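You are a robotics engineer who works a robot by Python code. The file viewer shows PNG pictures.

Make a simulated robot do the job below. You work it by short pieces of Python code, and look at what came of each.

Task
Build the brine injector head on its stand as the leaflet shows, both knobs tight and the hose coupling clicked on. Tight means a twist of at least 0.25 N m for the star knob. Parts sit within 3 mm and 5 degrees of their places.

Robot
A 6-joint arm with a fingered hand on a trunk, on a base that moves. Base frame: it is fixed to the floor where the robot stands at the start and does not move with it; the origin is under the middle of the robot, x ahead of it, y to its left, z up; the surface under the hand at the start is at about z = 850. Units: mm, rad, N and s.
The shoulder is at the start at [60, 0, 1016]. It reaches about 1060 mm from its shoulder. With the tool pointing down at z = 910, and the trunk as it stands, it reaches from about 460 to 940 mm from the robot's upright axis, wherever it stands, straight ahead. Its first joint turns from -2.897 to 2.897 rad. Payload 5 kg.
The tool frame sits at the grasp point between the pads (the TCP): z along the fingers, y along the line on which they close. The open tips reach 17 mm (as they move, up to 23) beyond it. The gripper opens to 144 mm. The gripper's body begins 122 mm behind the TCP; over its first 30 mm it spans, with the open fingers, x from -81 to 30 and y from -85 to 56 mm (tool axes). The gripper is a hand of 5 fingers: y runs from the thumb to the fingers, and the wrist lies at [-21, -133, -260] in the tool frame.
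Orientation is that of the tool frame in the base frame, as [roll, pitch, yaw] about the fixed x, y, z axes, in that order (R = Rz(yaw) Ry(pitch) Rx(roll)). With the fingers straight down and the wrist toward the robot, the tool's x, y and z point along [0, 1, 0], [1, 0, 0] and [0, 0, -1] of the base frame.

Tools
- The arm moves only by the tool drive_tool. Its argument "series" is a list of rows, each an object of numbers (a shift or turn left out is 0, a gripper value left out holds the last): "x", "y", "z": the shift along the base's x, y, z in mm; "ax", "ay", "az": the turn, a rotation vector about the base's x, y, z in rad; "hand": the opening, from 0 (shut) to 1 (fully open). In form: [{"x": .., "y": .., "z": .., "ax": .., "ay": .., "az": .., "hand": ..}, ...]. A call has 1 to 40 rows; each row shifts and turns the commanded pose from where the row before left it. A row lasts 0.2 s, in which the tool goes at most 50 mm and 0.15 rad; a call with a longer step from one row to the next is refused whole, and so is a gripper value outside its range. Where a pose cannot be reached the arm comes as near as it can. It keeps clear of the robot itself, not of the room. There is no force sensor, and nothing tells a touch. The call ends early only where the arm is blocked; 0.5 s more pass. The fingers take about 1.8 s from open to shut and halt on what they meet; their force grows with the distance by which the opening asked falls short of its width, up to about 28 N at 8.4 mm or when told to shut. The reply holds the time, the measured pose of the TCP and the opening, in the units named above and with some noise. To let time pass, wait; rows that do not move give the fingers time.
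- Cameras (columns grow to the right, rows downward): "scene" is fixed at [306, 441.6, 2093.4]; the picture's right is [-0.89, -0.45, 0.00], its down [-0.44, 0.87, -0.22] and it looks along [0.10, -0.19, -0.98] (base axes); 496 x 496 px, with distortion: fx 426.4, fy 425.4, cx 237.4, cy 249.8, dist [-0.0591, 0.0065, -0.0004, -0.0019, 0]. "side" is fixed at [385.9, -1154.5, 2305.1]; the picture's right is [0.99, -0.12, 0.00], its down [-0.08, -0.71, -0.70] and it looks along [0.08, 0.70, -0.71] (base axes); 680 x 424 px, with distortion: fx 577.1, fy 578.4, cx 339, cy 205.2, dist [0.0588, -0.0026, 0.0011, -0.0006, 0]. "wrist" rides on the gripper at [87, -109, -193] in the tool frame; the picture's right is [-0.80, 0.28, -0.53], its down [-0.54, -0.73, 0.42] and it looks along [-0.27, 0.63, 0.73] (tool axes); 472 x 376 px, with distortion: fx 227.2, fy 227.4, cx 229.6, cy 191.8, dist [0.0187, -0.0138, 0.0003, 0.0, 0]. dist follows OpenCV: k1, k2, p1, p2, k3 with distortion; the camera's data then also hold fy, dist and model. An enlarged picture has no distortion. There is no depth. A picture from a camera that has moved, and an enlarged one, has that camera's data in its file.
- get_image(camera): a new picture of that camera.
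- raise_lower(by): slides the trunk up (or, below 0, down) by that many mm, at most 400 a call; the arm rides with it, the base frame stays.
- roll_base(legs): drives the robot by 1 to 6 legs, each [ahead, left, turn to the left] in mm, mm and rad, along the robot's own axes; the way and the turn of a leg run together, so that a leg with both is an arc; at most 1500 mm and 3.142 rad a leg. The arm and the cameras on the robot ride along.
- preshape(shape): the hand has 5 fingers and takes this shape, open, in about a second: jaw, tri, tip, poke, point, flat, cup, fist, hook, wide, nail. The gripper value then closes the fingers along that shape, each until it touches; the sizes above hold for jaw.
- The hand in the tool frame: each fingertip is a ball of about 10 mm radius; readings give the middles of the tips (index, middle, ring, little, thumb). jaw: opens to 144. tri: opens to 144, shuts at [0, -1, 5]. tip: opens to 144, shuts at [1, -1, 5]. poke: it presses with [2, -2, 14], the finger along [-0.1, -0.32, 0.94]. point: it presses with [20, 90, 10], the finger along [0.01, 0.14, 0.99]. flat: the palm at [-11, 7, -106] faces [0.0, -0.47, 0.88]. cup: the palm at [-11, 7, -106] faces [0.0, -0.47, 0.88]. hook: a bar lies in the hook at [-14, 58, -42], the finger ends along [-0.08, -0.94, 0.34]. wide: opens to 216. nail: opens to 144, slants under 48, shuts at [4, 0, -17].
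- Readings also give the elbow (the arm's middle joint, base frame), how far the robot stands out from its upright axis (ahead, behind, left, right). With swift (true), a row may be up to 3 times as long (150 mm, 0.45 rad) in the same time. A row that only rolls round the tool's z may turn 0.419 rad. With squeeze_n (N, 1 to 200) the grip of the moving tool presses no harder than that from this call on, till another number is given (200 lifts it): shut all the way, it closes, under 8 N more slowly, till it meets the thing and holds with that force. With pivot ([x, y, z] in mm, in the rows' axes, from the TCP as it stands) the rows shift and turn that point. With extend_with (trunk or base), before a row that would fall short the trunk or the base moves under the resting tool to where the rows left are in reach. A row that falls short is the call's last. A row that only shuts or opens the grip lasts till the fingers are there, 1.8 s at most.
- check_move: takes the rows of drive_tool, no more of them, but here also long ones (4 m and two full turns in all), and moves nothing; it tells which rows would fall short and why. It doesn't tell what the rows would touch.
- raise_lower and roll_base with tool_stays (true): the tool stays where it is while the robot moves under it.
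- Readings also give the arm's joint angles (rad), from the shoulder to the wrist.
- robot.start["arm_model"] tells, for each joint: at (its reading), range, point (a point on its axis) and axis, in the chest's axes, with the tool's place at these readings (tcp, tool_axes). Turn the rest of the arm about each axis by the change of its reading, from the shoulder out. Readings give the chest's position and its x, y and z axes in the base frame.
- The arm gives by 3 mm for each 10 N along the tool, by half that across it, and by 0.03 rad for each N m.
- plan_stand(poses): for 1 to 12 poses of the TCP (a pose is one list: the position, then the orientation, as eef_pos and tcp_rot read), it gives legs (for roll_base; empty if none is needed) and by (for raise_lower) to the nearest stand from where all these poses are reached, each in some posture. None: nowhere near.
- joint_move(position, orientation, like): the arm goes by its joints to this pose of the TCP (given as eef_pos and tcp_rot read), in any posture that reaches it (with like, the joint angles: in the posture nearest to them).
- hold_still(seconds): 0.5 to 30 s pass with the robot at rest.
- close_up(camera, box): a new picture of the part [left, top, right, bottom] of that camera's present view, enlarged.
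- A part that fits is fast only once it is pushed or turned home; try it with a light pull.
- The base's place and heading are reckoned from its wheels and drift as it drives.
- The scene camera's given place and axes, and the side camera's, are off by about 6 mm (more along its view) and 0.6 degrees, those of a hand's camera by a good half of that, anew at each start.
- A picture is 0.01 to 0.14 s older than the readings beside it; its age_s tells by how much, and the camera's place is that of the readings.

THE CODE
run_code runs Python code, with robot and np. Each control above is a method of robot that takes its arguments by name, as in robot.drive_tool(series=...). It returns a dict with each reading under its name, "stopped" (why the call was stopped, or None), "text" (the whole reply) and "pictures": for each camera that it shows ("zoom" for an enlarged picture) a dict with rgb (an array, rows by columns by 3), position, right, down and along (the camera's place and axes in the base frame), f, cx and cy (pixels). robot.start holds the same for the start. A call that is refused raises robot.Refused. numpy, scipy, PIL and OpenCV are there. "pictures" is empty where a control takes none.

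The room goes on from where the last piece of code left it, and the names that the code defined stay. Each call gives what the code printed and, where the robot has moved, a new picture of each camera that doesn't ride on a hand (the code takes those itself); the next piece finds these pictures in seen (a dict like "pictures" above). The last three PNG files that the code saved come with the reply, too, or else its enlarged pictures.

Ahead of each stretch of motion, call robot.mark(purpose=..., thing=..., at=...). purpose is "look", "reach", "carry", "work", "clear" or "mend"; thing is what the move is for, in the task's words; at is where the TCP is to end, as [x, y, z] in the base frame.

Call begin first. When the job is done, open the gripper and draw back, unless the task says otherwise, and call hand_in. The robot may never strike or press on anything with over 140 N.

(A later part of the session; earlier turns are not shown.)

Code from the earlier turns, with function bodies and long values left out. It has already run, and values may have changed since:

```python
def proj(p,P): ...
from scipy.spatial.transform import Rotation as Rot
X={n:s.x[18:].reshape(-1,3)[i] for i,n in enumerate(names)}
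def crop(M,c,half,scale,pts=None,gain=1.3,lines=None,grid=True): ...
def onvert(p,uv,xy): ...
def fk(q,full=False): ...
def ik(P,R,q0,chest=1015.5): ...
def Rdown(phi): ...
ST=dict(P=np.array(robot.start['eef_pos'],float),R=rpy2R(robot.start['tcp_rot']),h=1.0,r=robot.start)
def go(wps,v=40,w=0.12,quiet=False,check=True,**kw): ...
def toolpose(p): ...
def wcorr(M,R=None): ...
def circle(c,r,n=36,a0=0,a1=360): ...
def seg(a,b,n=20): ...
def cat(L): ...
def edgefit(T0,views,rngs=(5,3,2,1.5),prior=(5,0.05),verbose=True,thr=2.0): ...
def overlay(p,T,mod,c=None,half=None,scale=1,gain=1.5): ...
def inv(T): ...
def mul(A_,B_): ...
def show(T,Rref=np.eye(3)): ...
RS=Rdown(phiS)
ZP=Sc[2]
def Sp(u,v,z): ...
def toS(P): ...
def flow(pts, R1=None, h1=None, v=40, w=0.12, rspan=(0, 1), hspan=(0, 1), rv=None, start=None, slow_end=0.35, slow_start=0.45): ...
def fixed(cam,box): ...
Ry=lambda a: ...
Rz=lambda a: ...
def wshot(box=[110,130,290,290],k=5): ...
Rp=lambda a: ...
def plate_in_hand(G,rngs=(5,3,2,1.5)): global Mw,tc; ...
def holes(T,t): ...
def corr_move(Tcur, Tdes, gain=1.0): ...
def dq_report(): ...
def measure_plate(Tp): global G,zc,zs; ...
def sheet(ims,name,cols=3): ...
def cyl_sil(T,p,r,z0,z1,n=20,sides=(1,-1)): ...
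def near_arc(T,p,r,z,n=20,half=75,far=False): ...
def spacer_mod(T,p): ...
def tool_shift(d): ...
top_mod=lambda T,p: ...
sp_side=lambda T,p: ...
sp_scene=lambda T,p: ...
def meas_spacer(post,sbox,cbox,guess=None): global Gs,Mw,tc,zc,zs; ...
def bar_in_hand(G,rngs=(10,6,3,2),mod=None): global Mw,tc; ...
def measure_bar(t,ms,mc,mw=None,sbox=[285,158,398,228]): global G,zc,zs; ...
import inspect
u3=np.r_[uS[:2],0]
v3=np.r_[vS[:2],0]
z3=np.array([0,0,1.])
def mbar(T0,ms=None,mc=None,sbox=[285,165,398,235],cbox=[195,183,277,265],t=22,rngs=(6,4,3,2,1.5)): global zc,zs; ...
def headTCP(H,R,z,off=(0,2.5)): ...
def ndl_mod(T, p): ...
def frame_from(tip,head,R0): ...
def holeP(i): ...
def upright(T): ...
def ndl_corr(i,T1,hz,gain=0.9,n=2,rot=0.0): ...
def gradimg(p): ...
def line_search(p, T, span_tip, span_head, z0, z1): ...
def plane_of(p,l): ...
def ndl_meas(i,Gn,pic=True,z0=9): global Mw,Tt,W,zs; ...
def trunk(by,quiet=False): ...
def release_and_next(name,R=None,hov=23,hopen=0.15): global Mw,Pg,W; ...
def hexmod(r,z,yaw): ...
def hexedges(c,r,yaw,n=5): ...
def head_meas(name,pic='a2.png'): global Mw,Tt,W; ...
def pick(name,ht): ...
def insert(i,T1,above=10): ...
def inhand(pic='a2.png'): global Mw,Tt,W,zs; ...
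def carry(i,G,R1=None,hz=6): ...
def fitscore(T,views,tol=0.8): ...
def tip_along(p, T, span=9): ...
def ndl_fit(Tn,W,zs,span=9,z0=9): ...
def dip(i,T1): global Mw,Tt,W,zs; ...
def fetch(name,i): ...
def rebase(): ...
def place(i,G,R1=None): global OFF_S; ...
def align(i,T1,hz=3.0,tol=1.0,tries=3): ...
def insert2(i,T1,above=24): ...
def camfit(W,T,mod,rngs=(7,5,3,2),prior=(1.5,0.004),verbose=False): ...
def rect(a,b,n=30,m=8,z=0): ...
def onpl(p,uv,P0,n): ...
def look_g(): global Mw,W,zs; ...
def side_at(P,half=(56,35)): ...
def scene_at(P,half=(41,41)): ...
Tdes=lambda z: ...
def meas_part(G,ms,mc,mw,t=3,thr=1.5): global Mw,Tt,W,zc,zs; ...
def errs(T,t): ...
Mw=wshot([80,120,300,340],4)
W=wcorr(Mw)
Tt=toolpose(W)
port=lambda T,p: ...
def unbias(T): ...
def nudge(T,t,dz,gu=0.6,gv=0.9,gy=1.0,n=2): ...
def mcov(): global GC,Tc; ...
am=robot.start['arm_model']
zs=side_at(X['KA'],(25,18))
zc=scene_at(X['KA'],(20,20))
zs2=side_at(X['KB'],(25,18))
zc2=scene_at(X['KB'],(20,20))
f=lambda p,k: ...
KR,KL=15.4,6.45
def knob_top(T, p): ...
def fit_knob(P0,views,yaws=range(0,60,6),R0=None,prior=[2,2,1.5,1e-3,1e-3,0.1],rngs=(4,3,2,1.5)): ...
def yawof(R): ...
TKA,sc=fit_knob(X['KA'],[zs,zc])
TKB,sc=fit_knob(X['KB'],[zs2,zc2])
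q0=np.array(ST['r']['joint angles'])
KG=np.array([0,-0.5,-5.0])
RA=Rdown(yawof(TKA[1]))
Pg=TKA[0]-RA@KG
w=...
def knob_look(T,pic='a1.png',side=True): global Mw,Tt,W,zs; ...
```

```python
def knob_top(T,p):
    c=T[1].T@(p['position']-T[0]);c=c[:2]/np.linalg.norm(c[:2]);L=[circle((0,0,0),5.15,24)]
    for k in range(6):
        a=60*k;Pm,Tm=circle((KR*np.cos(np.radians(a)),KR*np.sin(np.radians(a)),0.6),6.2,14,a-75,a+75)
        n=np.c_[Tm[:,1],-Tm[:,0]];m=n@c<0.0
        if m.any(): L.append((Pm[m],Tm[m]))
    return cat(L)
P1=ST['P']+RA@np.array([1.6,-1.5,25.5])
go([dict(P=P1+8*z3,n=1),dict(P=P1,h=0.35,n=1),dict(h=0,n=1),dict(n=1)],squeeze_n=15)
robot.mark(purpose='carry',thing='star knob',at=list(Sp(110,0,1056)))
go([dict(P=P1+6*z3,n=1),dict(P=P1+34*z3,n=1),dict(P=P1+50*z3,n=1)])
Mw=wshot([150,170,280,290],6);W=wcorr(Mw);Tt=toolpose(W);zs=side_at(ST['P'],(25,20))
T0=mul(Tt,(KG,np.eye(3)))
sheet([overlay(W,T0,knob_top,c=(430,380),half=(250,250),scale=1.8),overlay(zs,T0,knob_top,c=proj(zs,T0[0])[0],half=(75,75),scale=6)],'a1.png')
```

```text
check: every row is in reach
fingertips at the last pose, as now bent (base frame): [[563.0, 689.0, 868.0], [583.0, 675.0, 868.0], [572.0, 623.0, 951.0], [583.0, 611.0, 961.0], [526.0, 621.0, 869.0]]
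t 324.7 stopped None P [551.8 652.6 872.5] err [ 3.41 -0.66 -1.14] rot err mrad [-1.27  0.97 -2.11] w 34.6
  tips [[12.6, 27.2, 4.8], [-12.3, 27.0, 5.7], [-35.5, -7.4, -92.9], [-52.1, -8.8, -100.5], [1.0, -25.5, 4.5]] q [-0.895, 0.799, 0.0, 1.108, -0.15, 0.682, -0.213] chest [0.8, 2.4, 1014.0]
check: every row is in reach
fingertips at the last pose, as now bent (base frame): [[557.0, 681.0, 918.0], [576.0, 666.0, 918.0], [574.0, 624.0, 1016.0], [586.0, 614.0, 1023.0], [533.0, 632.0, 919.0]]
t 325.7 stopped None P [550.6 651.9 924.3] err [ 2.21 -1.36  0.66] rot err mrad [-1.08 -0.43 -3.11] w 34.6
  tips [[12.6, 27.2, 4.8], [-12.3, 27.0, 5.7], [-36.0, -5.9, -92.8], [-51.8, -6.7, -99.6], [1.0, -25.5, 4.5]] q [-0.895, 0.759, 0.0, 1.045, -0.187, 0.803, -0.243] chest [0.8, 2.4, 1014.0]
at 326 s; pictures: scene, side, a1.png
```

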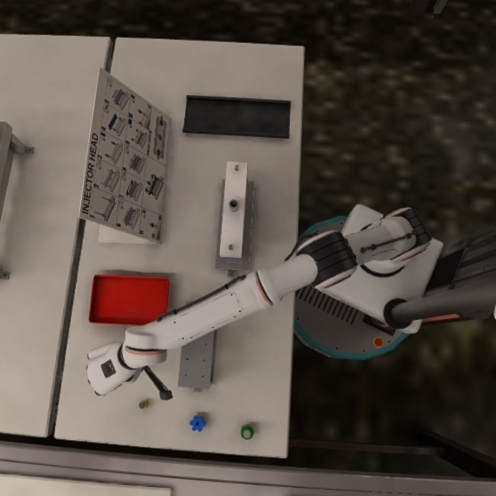

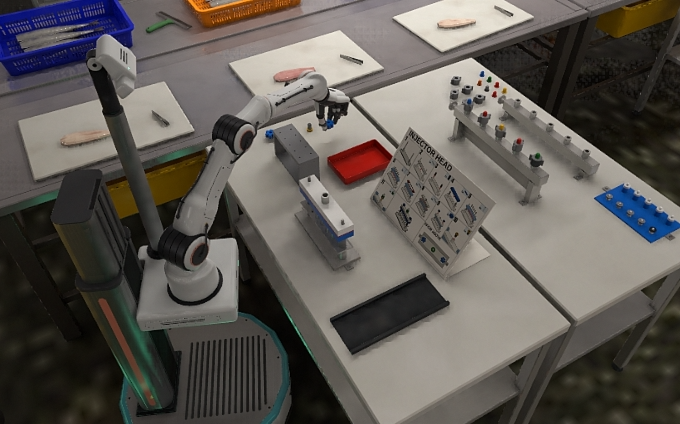

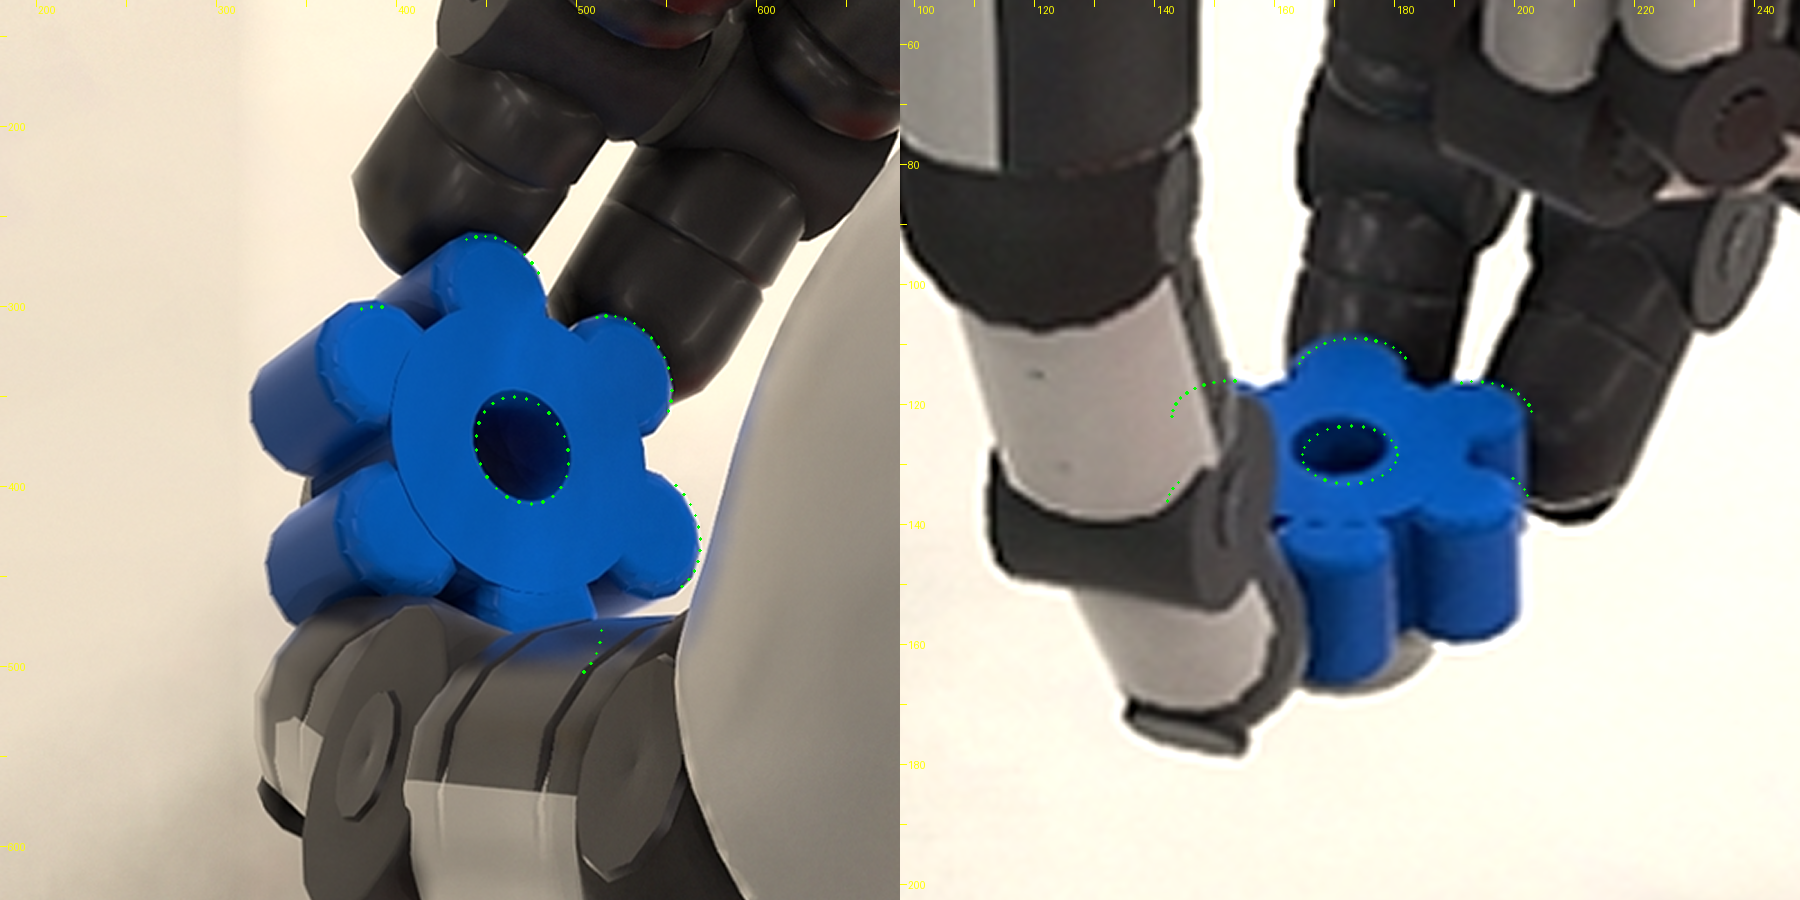

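```python
KLr=6.3;KHs=15.6
KC=[(KR*np.cos(np.radians(60*k)),KR*np.sin(np.radians(60*k)),KLr,0.5,KHs-0.4) for k in range(6)]+[(0,0,14.5,0,KHs)]
def hits(o,D,cyls):
    # do rays from o along the rows of D meet any upright cylinder (x,y,r,z0,z1)
    H=np.zeros(len(D),bool)
    for x,y,r,z0,z1 in cyls:
        ox,oy=o[0]-x,o[1]-y;a=D[:,0]**2+D[:,1]**2;b=ox*D[:,0]+oy*D[:,1];disc=b*b-a*(ox*ox+oy*oy-r*r);s=np.sqrt(np.maximum(disc,0))
        t0,t1=(-b-s)/a,(-b+s)/a;ta,tb=(z0-o[2])/D[:,2],(z1-o[2])/D[:,2];lo=np.maximum(t0,np.minimum(ta,tb));hi=np.minimum(t1,np.maximum(ta,tb))
        H|=(disc>0)&(hi>lo)
    return H
def outline(T,p,cyls,n=40,nv=7):
    o=T[1].T@(p['position']-T[0]);L=[]
    for x,y,r,z0,z1 in cyls:
        L+=[circle((x,y,z0),r,n),circle((x,y,z1),r,n)]
        Pm,Tm=cyl_sil((T[0]+T[1]@np.array([x,y,0]),T[1]),p,r,z0,z1,nv);L.append((Pm+[x,y,0],Tm))
    Pm,Tm=cat(L);D=Pm-o;D/=np.linalg.norm(D,axis=1)[:,None];N=np.cross(D,Tm);N/=np.linalg.norm(N,axis=1)[:,None]+1e-9
    h1=hits(o,Pm+0.25*N-o,cyls);h2=hits(o,Pm-0.25*N-o,cyls);g1=hits(o,Pm+1.2*N-o,cyls);g2=hits(o,Pm-1.2*N-o,cyls)
    m=(h1^h2)&(g1^g2);return Pm[m],Tm[m]
def knob_sil(T,p): return cat([outline(T,p,KC),circle((0,0,0),5.15,24)])
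def blue(p):
    a=np.asarray(p['rgb'],'float32');b=np.clip((a[...,2]-a[...,0])*1.6,0,170);N={k:v for k,v in p.items() if not k.startswith('_')};N['rgb']=np.dstack([b,b,b]);return N
def knob_fit(T0,views,prior=(2,0.06),verbose=True,yaws=(0,)):
    best=None;V=[(blue(p),knob_sil) for p in views]
    for y in yaws:
      for d0 in ([0,0,0],[0,0,1.2],[0,0,-1.2]):
        T=edgefit((T0[0]+np.array(d0,float),T0[1]@Rz(y)),V,rngs=(6,4,3,2,1.5),prior=prior,thr=3,verbose=False);sc=[s.mean() for s in fitscore(T,V,0.8)]
        if best is None or np.mean(sc)>np.mean(best[0]): best=(sc,T)
    T=best[1];zz=T[1][:,2]
    if verbose: print('knob score',np.round(best[0],2),'P',T[0].round(2),'tilt u,v',np.degrees([zz@u3,zz@v3]).round(2),'yaw',yawof(T[1]).round(1))
    return T
def knob_pic(T,views,name='a1.png'):
    sheet([overlay(p,T,knob_sil,c=proj(p,T[0]+8*T[1][:,2])[0],half=np.ones(2)*int(38*p['f']/np.linalg.norm(T[0]-p['position'])),scale=600/(76*p['f']/np.linalg.norm(T[0]-p['position']))) for p in views],name)
Tk=knob_fit(T0,[W,zs]);GK=mul(inv(Tt),Tk);print(show(GK));knob_pic(Tk,[W,zs])
```

```text
knob score [0.52 0.69] P [549.16 652.39 932.21] tilt u,v [-1.31 -1.81] yaw 51.3
P [ 0.95 -0.86 -5.95] rot(deg) [ 2.19 -0.25  1.19]
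at 326 s; pictures: a1.png
```

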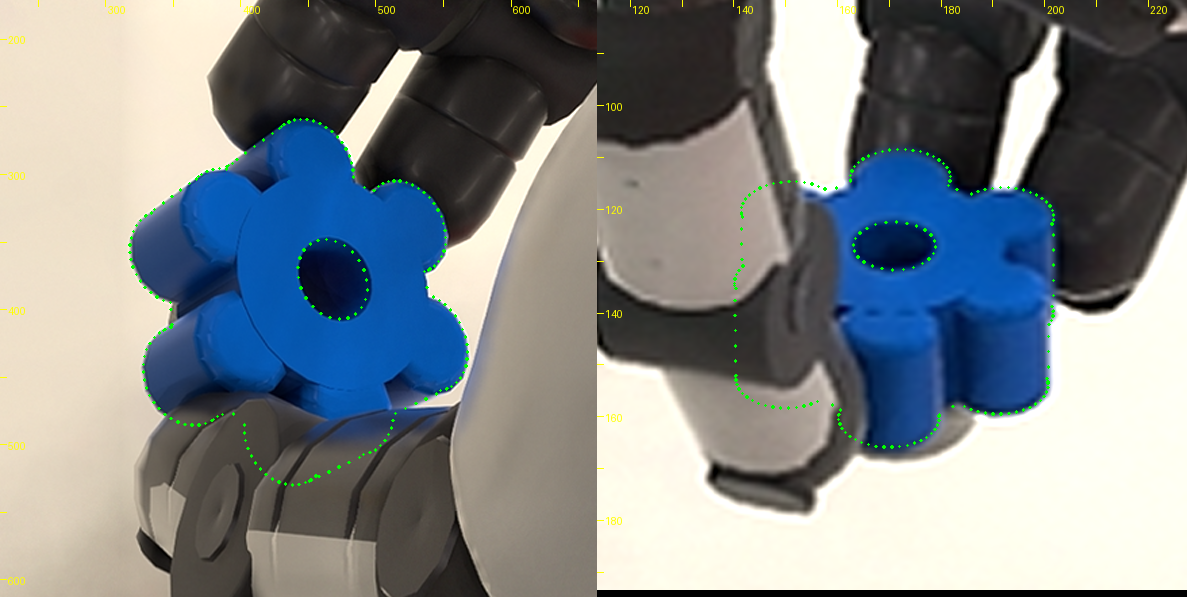

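```python
zs=fixed('side',[292,165,362,255]);zc=fixed('scene',[205,155,270,260])
cvs=cat(rect(130,28,50,12)+[port(0,0)]);cvc=cat([seg((-130,28,0),(110,28,0),50),seg((-130,-28,0),(110,-28,0),50),seg((-130,-28,0),(-130,28,0),12),port(0,0)])
TCov=edgefit((Sp(0.4,0.3,1018.3),RS),[(zs,cvs),(zc,cvc)],rngs=(3,2,1.5),prior=[2,2,1,1e-4,1e-4,.02],thr=1.0);print(show(TCov,RS),toS(TCov[0]))
PT={}
for nm,u in (('L',110),('R',-110)):
    T=edgefit((Sp(u+0.25,0.2,ZP),RS),[(zs,lambda T,p:cat([cyl_sil(T,p,4.5,3,15,12)])),(zc,circle((0,0,0),3.9,20))],rngs=(2,1.5),prior=[1,1,1e-3,1e-5,1e-5,1e-5],thr=1.0,verbose=False);PT[nm]=T[0];print(nm,toS(T[0]),X['post'+nm])
sheet([overlay(zs,TCov,cvs,scale=2),overlay(zc,TCov,cvc,scale=2)],'a2.png')
PT={'L':Sp(110.2,0.15,ZP),'R':Sp(-109.8,0.15,ZP)}
HK=25.0
def knob_des(nm,gap,yaw): return (PT[nm]+[0,0,HK+gap],Rdown(yaw))
P1,R1=corr_move(Tk,knob_des('L',6,58));P1=P1+np.array([0.3,-0.5,1.0])
dz=P1[2]-(ZP+31)
w=flow([Sp(420,238,985+dz),Sp(310,160,1055+dz),Sp(180,58,1095+dz),P1+[0,0,14]+6*u3+4*v3,P1],R1,v=44,rspan=(0.05,0.8))
go(w)
def knob_meas(nm,GK,side=True,pic='a1.png'):
    global Mw,W,Tt,zs
    Mw=wshot([130,170,290,310],5);W=wcorr(Mw);Tt=toolpose(W);T0=mul(Tt,GK)
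    zs=side_at(T0[0]-[0,0,15],(25,22))
    G1=knob_fit(T0,[W],prior=[2,2,0.3,.01,.01,.03],verbose=False);G1=mul(inv(Tt),G1)
    return G1
GK=knob_meas('L',GK);print(show(GK))
sheet([overlay(W,TCov,cvs,c=(400,350),half=(400,350),scale=1.2),overlay(zs,mul(Tt,GK),knob_sil,c=(150,130),half=(120,110),scale=4)],'a1.png')
```

```text
edgefit n [(190, 190), (178, 178)] med 0.29 d [ 0.1   0.33  0.25 -0.01  0.    2.36] sd [0.03 0.04 0.06 0.1  0.1  0.4 ]
P [ 486.61  135.22 1018.55] rot(deg) [ 0.   -0.   -0.14] [   0.67    0.52 1018.55]
L [ 110.     -0.74 1036.93] [ 443.94  235.71 1036.93]
R [-110.08   -0.05 1036.93] [ 528.83   33.1  1036.93]
check: every row is in reach
fingertips at the last pose, as now bent (base frame): [[448.0, 265.0, 1056.0], [469.0, 252.0, 1056.0], [471.0, 208.0, 1153.0], [484.0, 199.0, 1160.0], [431.0, 213.0, 1055.0]]
t 328.8 stopped None P [ 444.7  235.8 1061.8] err [ 1.19 -0.88  1.42] rot err mrad [7.05 0.53 1.69] w 34.8
  tips [[12.6, 27.2, 4.8], [-12.3, 27.0, 5.7], [-36.0, -5.9, -92.8], [-51.8, -6.7, -99.6], [1.0, -25.5, 4.5]] q [-0.291, -0.291, 0.0, 2.075, 0.302, 1.059, -1.29] chest [-0.4, 1.3, 1013.7]
P [ 0.7  -0.82 -5.81] rot(deg) [ 1.77 -0.21  1.51]
at 329 s; pictures: scene, side, a2.png, a1.png
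```

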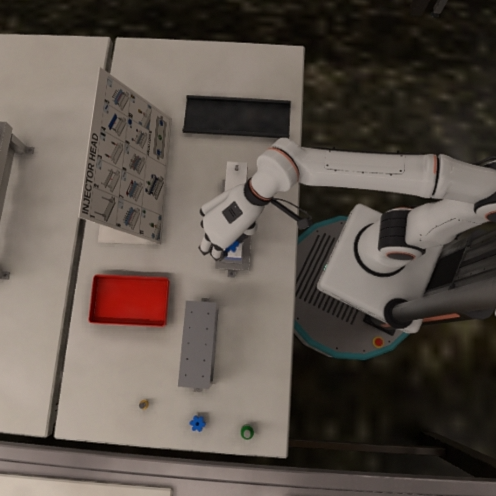

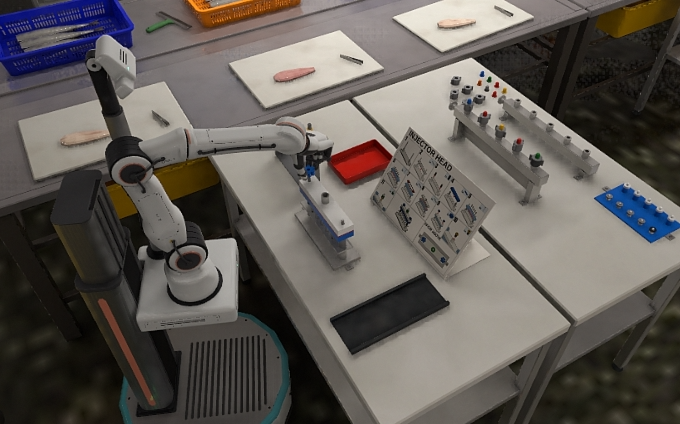

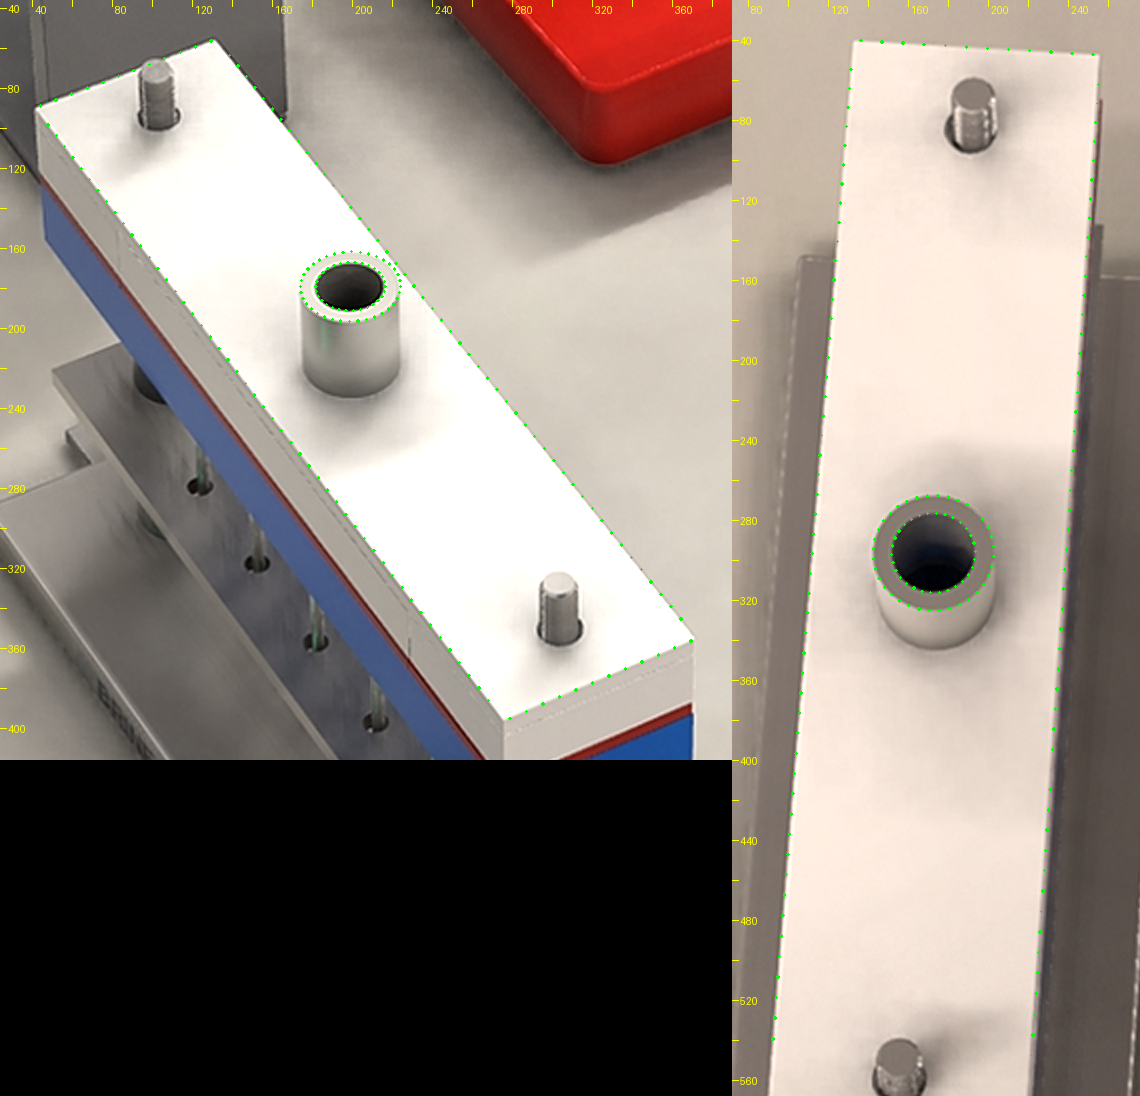

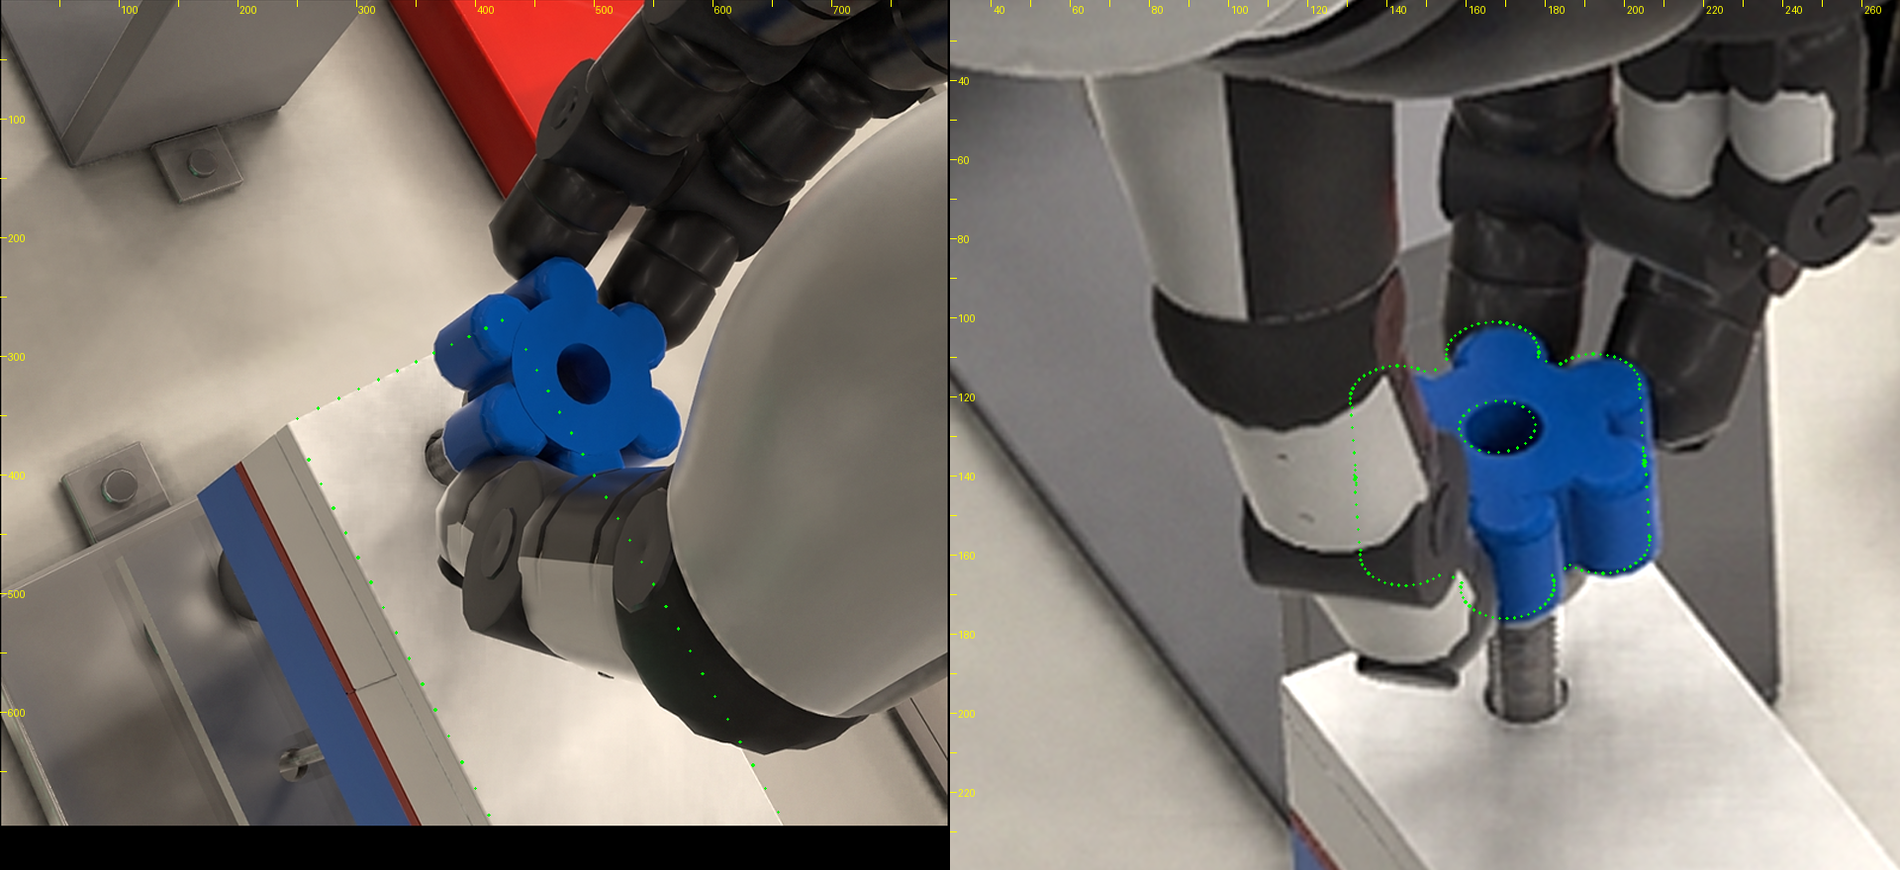

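```python
PT={'L':Sp(110.1,-0.15,ZP),'R':Sp(-109.9,0.05,ZP)}
CW={'L':cat([seg((30,-28,0),(130,-28,0),40),seg((130,-28,0),(130,6,0),16),seg((20,28,0),(42,28,0),8)]),
    'R':cat([seg((-130,-28,0),(-20,-28,0),40),seg((-70,28,0),(-15,28,0),16),port(0,0)])}
def knob_meas(nm,GK,pic='a1.png',hub=HK):
    global Mw,W,Tt,zs
    Mw=wshot([130,170,290,320] if nm=='L' else [100,130,290,320],5);W=camfit(wcorr(Mw),TCov,CW[nm],verbose=True,prior=(1.2,0.003));Tt=toolpose(W);T0=mul(Tt,GK)
    zs=side_at(T0[0]-[0,0,15],(25,22))
    T=knob_fit(T0,[W,zs],prior=(2,0.03));G=mul(inv(Tt),T)
    d=toS(T[0]+hub*T[1][:,2])-toS(PT[nm]);print('hub-post uvz',d.round(2),'in hand',show(G),'tool-cmd',(Tt[0]-ST['P']).round(1))
    if pic:
        k=lambda p:p['f']/np.linalg.norm(T[0]-p['position'])
        ims=[]
        for p in (W,zs):
            Pm,_=knob_sil(T,p);pts=np.vstack([proj(p,T[0]+Pm@T[1].T),proj(p,TCov[0]+CW[nm][0]@TCov[1].T)])
            ims.append(crop(p,proj(p,T[0]+25*T[1][:,2])[0],int(55*k(p)),700/(110*k(p)),pts=pts,gain=1.4))
        sheet(ims,pic)
    return T,G,d
Tk,GK,d=knob_meas('L',GK)
```

```text
camfit score 0.88 shift 0.7 mrad 2.2
knob score [0.56 0.51] P [ 442.89  236.55 1068.19] tilt u,v [0.73 1.35] yaw 57.7
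hub-post uvz [1.23 0.1  6.27] in hand P [ 0.27 -0.12 -4.47] rot(deg) [ 1.   -0.64  1.6 ] tool-cmd [-0.2  0.   3.3]
at 329 s; pictures: a1.png
```

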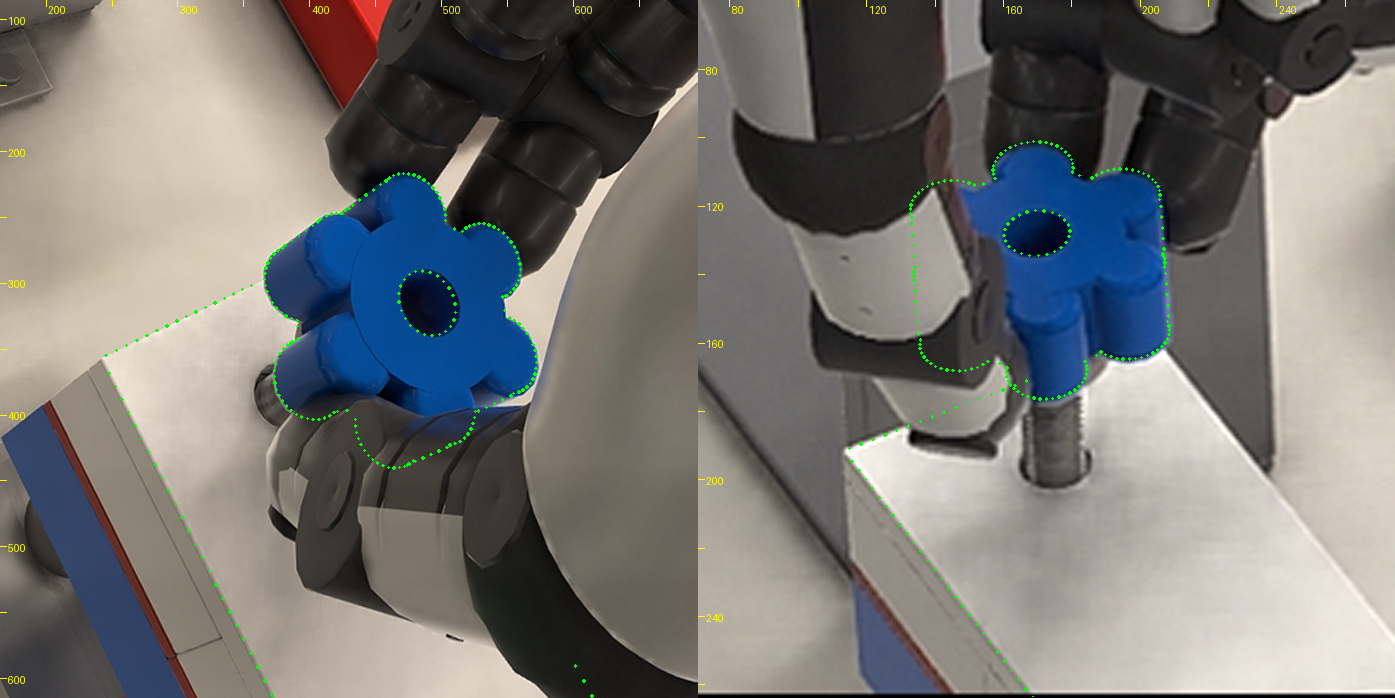

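```python
def knob_corr(nm,T,gap,gain=0.85,rot=0.7,n=2):
    hub=T[0]+HK*T[1][:,2];d=PT[nm]-hub;d[:2]*=gain;d[2]+=gap
    Rd=Rot.from_rotvec(rot*Rot.from_matrix(upright(T)).as_rotvec()).as_matrix()
    go([dict(P=hub+d+Rd@(ST['P']-hub),R=Rd@ST['R'],n=n)],quiet=True)
knob_corr('L',Tk,2.5)
Tk,GK,d=knob_meas('L',GK)
if np.hypot(*d[:2])<0.9:
    trunk(-(d[2]+3.5));Tk,GK,d=knob_meas('L',GK)
```

```text
camfit score 0.91 shift 1.5 mrad 0.7
knob score [0.59 0.6 ] P [ 444.53  234.92 1062.85] tilt u,v [-0.11 -0.75] yaw 57.7
hub-post uvz [-1.27  0.06  0.93] in hand P [ 0.45 -0.34 -5.03] rot(deg) [ 1.63 -0.14  1.65] tool-cmd [ 1.1 -0.9  1.2]
at 330 s; pictures: scene, side, a1.png
```

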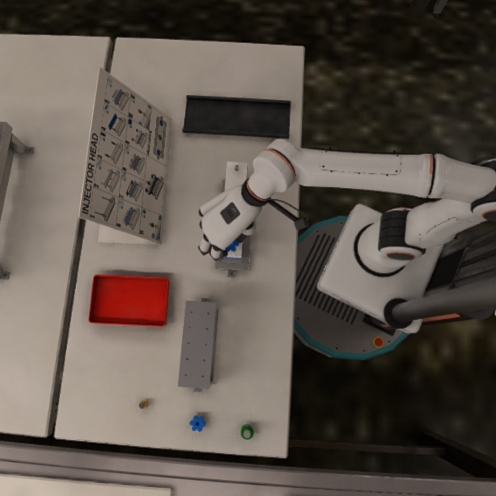

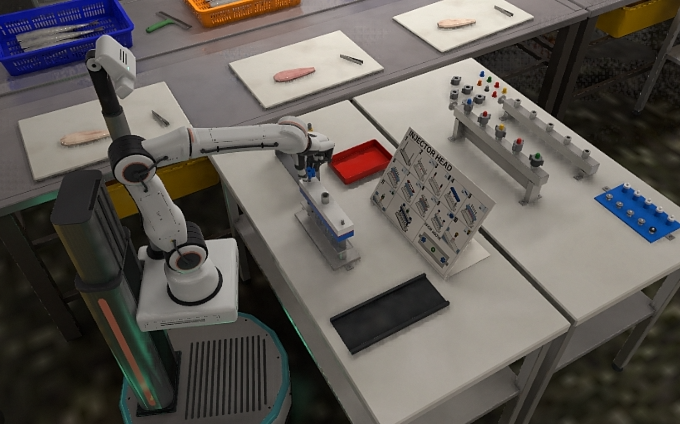

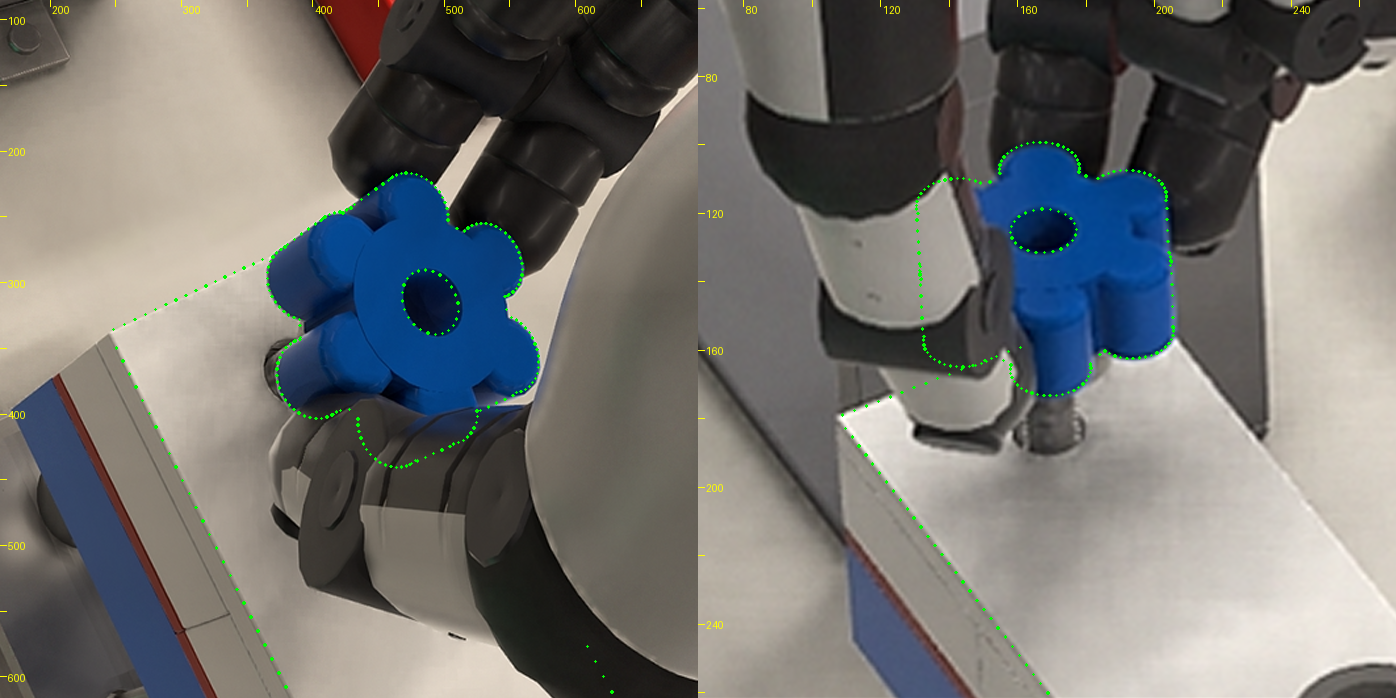

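```python
P0=ST['P'].copy()
go([dict(P=P0+0.45*u3,n=1),dict(P=P0+0.45*u3-4.5*z3,n=3)])
Tk,GK,d=knob_meas('L',GK)
```

```text
check: every row is in reach
fingertips at the last pose, as now bent (base frame): [[449.0, 264.0, 1047.0], [469.0, 252.0, 1047.0], [473.0, 209.0, 1145.0], [486.0, 200.0, 1151.0], [431.0, 213.0, 1047.0]]
t 331.4 stopped None P [ 445.4  234.7 1053.2] err [ 1.54 -1.65  1.09] rot err mrad [ 0.11  1.53 -1.17] w 34.3
  tips [[12.6, 27.2, 4.8], [-13.1, 27.3, 4.9], [-36.0, -5.9, -92.8], [-51.8, -6.7, -99.6], [0.1, -27.3, 4.1]] q [-0.297, -0.274, 0.0, 2.075, 0.281, 1.058, -1.278] chest [-0.4, 1.3, 1013.7]
camfit score 0.87 shift 2.5 mrad 1.9
knob score [0.59 0.66] P [ 444.03  234.32 1059.12] tilt u,v [ 1.64 -0.64] yaw 58.4
hub-post uvz [-0.86 -0.58 -2.79] in hand P [-0.67 -0.7  -4.44] rot(deg) [0.63 1.19 0.95] tool-cmd [-0.  -1.   2.6]
at 331 s; pictures: scene, side, a1.png
```

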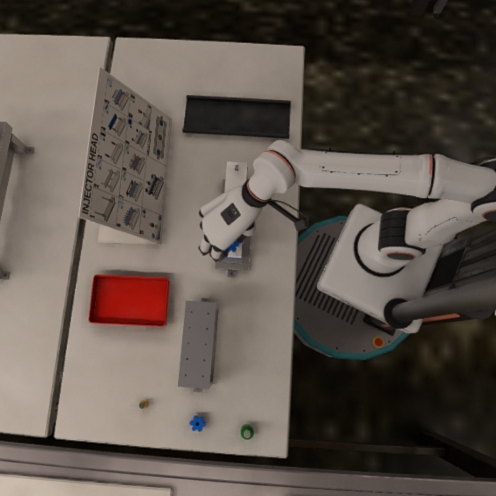

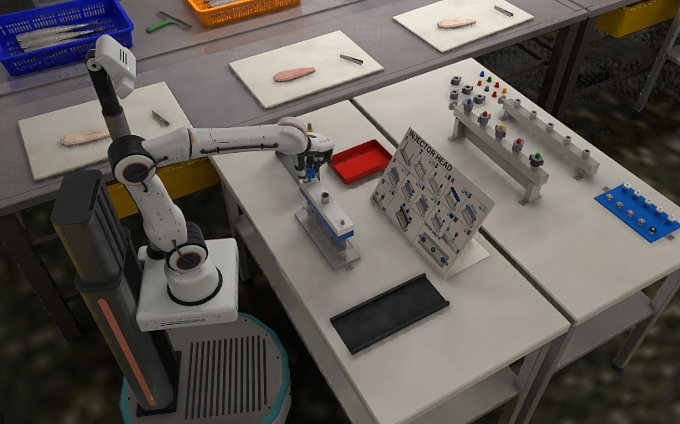

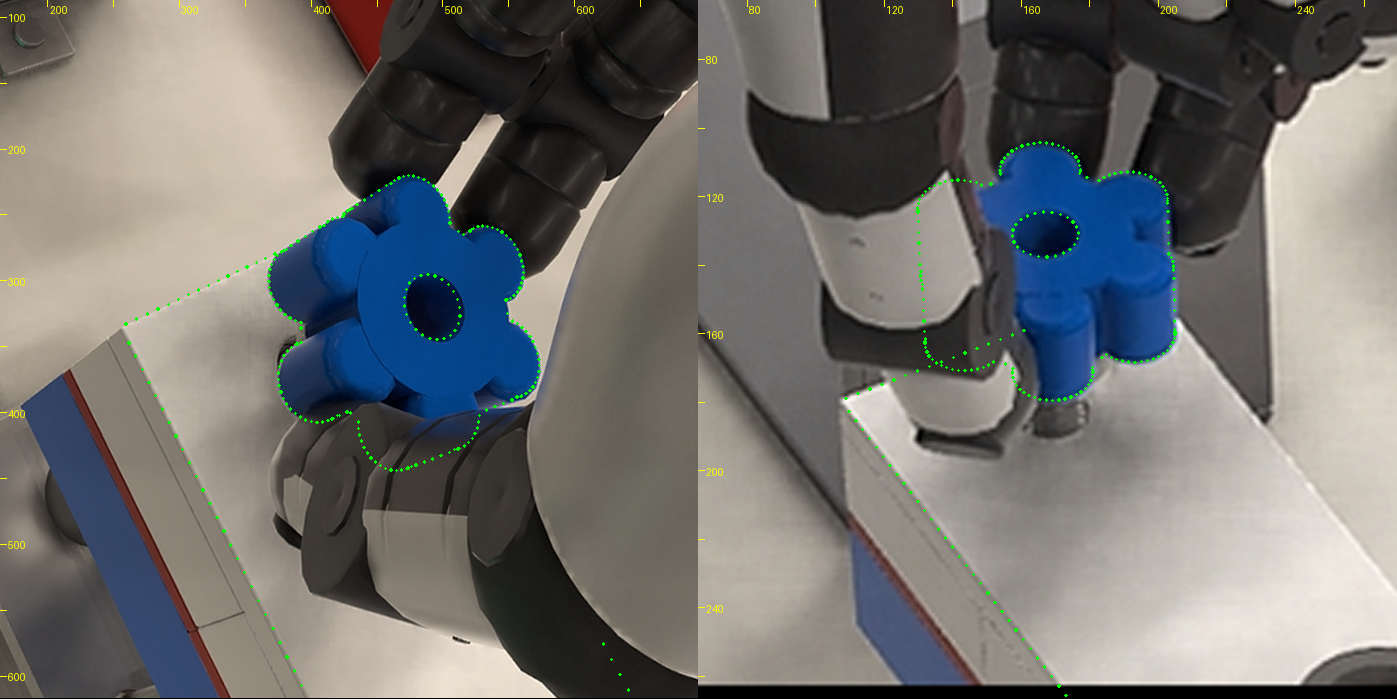

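```python
P0=ST['P'].copy()
go([dict(P=P0+0.4*u3+0.3*v3-4*z3,n=3)])
Tk,GK,d=knob_meas('L',GK)
```

```text
check: every row is in reach
fingertips at the last pose, as now bent (base frame): [[449.0, 265.0, 1044.0], [470.0, 252.0, 1043.0], [473.0, 210.0, 1141.0], [486.0, 201.0, 1148.0], [431.0, 212.0, 1043.0]]
t 332.2 stopped None P [ 447.1  234.4 1048.7] err [ 3.11 -2.43  0.59] rot err mrad [-0.75  2.04  0.84] w 35.0
  tips [[12.6, 27.2, 4.8], [-13.1, 27.3, 4.9], [-36.0, -5.9, -92.8], [-51.8, -6.7, -99.6], [0.1, -27.3, 4.1]] q [-0.3, -0.271, 0.0, 2.08, 0.288, 1.045, -1.278] chest [-0.4, 1.3, 1013.7]
camfit score 0.82 shift 2.9 mrad 2.9
knob score [0.59 0.66] P [ 444.52  235.44 1054.97] tilt u,v [ 1.32 -1.04] yaw 58.2
hub-post uvz [-0.16  0.13 -6.95] in hand P [-0.58 -0.62 -4.58] rot(deg) [1.12 1.19 1.18] tool-cmd [ 0.4 -0.5  2.3]
at 332 s; pictures: scene, side, a1.png
```

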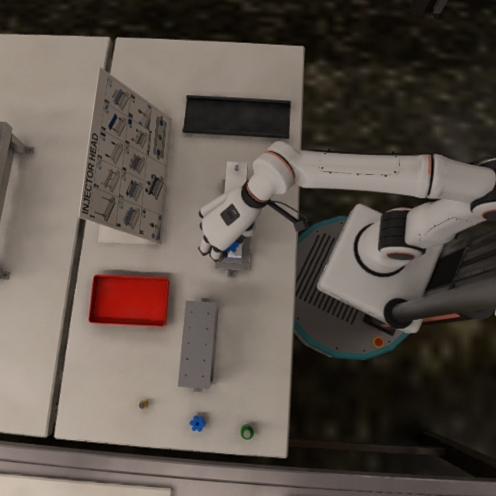

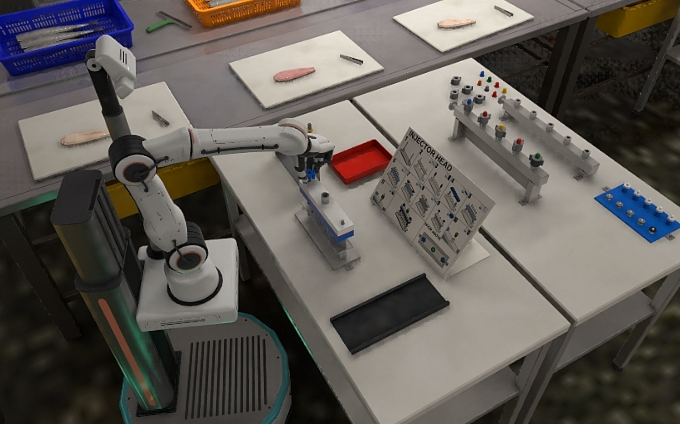

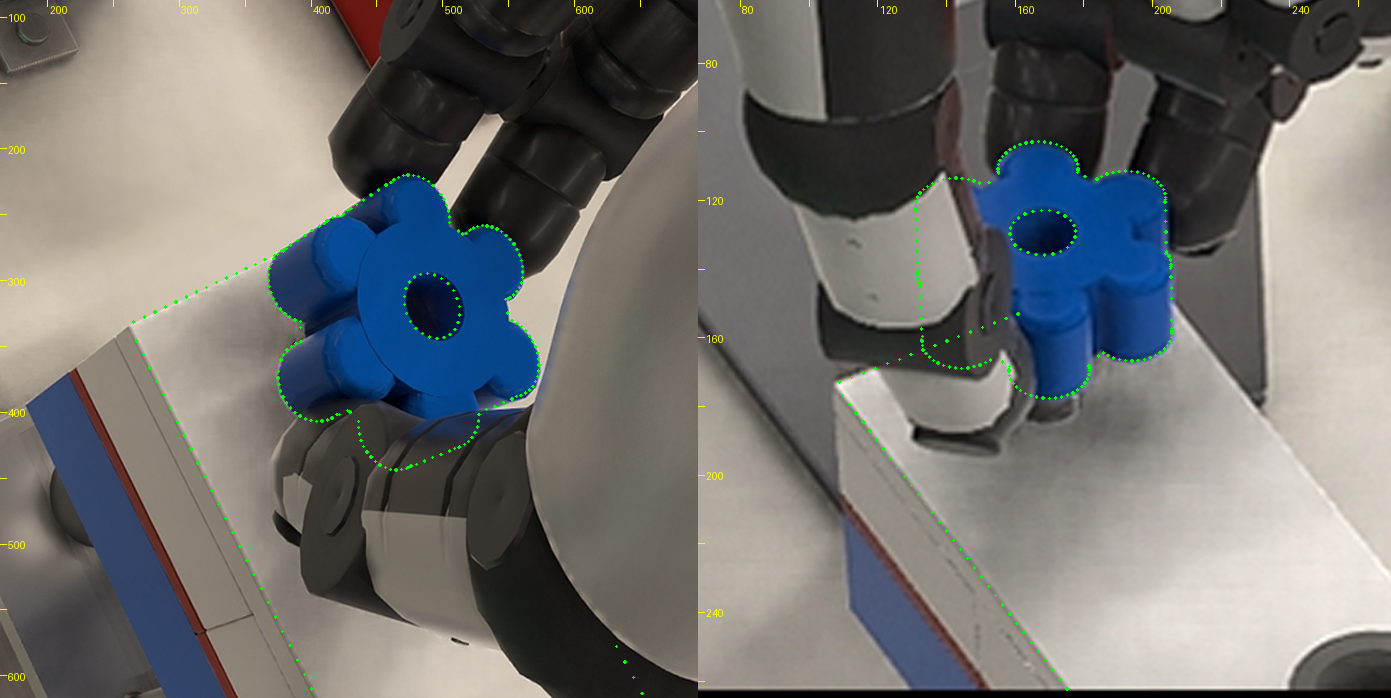

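```python
for k in range(3):
    z0=d[2];go([dict(P=ST['P']-4*z3,n=2)])
    Tk,GK,d=knob_meas('L',GK)
    if z0-d[2]<2.8: break
```

```text
check: every row is in reach
fingertips at the last pose, as now bent (base frame): [[449.0, 265.0, 1040.0], [470.0, 252.0, 1039.0], [473.0, 210.0, 1137.0], [486.0, 201.0, 1144.0], [431.0, 212.0, 1039.0]]
t 332.8 stopped None P [ 445.5  235.3 1044.5] err [ 1.51 -1.53  0.39] rot err mrad [ 0.11  1.53 -0.17] w 35.3
  tips [[12.6, 27.2, 4.8], [-13.1, 27.3, 4.9], [-36.0, -5.9, -92.8], [-51.8, -6.7, -99.6], [0.1, -27.3, 4.1]] q [-0.298, -0.271, 0.0, 2.093, 0.297, 1.035, -1.283] chest [-0.4, 1.4, 1013.7]
camfit score 0.72 shift 3.1 mrad 2.3
knob score [0.56 0.53] P [ 443.57  236.05 1050.6 ] tilt u,v [-0.06 -0.05] yaw 58.0
hub-post uvz [  0.16  -0.08 -11.33] in hand P [-0.26 -0.04 -4.27] rot(deg) [ 1.11 -0.5   1.22] tool-cmd [-0.6 -0.5  2.2]
check: every row is in reach
fingertips at the last pose, as now bent (base frame): [[449.0, 265.0, 1036.0], [470.0, 252.0, 1035.0], [473.0, 210.0, 1133.0], [486.0, 201.0, 1140.0], [431.0, 212.0, 1035.0]]
t 333.4 stopped None P [ 446.2  235.5 1043.5] err [ 2.21 -1.33  3.39] rot err mrad [-0.4   0.67 -0.17] w 35.0
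  tips [[12.6, 27.2, 4.8], [-13.1, 27.3, 4.9], [-36.0, -5.9, -92.8], [-51.8, -6.7, -99.6], [-0.2, -26.3, 4.1]] q [-0.3, -0.271, 0.0, 2.094, 0.3, 1.031, -1.285] chest [-0.7, 1.3, 1013.8]
camfit score 0.72 shift 3.1 mrad 2.5
knob score [0.59 0.65] P [ 443.58  236.19 1050.34] tilt u,v [-0.37 -0.77] yaw 58.0
hub-post uvz [  0.16  -0.33 -11.58] in hand P [ 0.07 -0.51 -5.57] rot(deg) [ 1.91 -0.11  1.33] tool-cmd [-0.1 -0.1  4.7]
at 333 s; pictures: scene, side, a1.png
```

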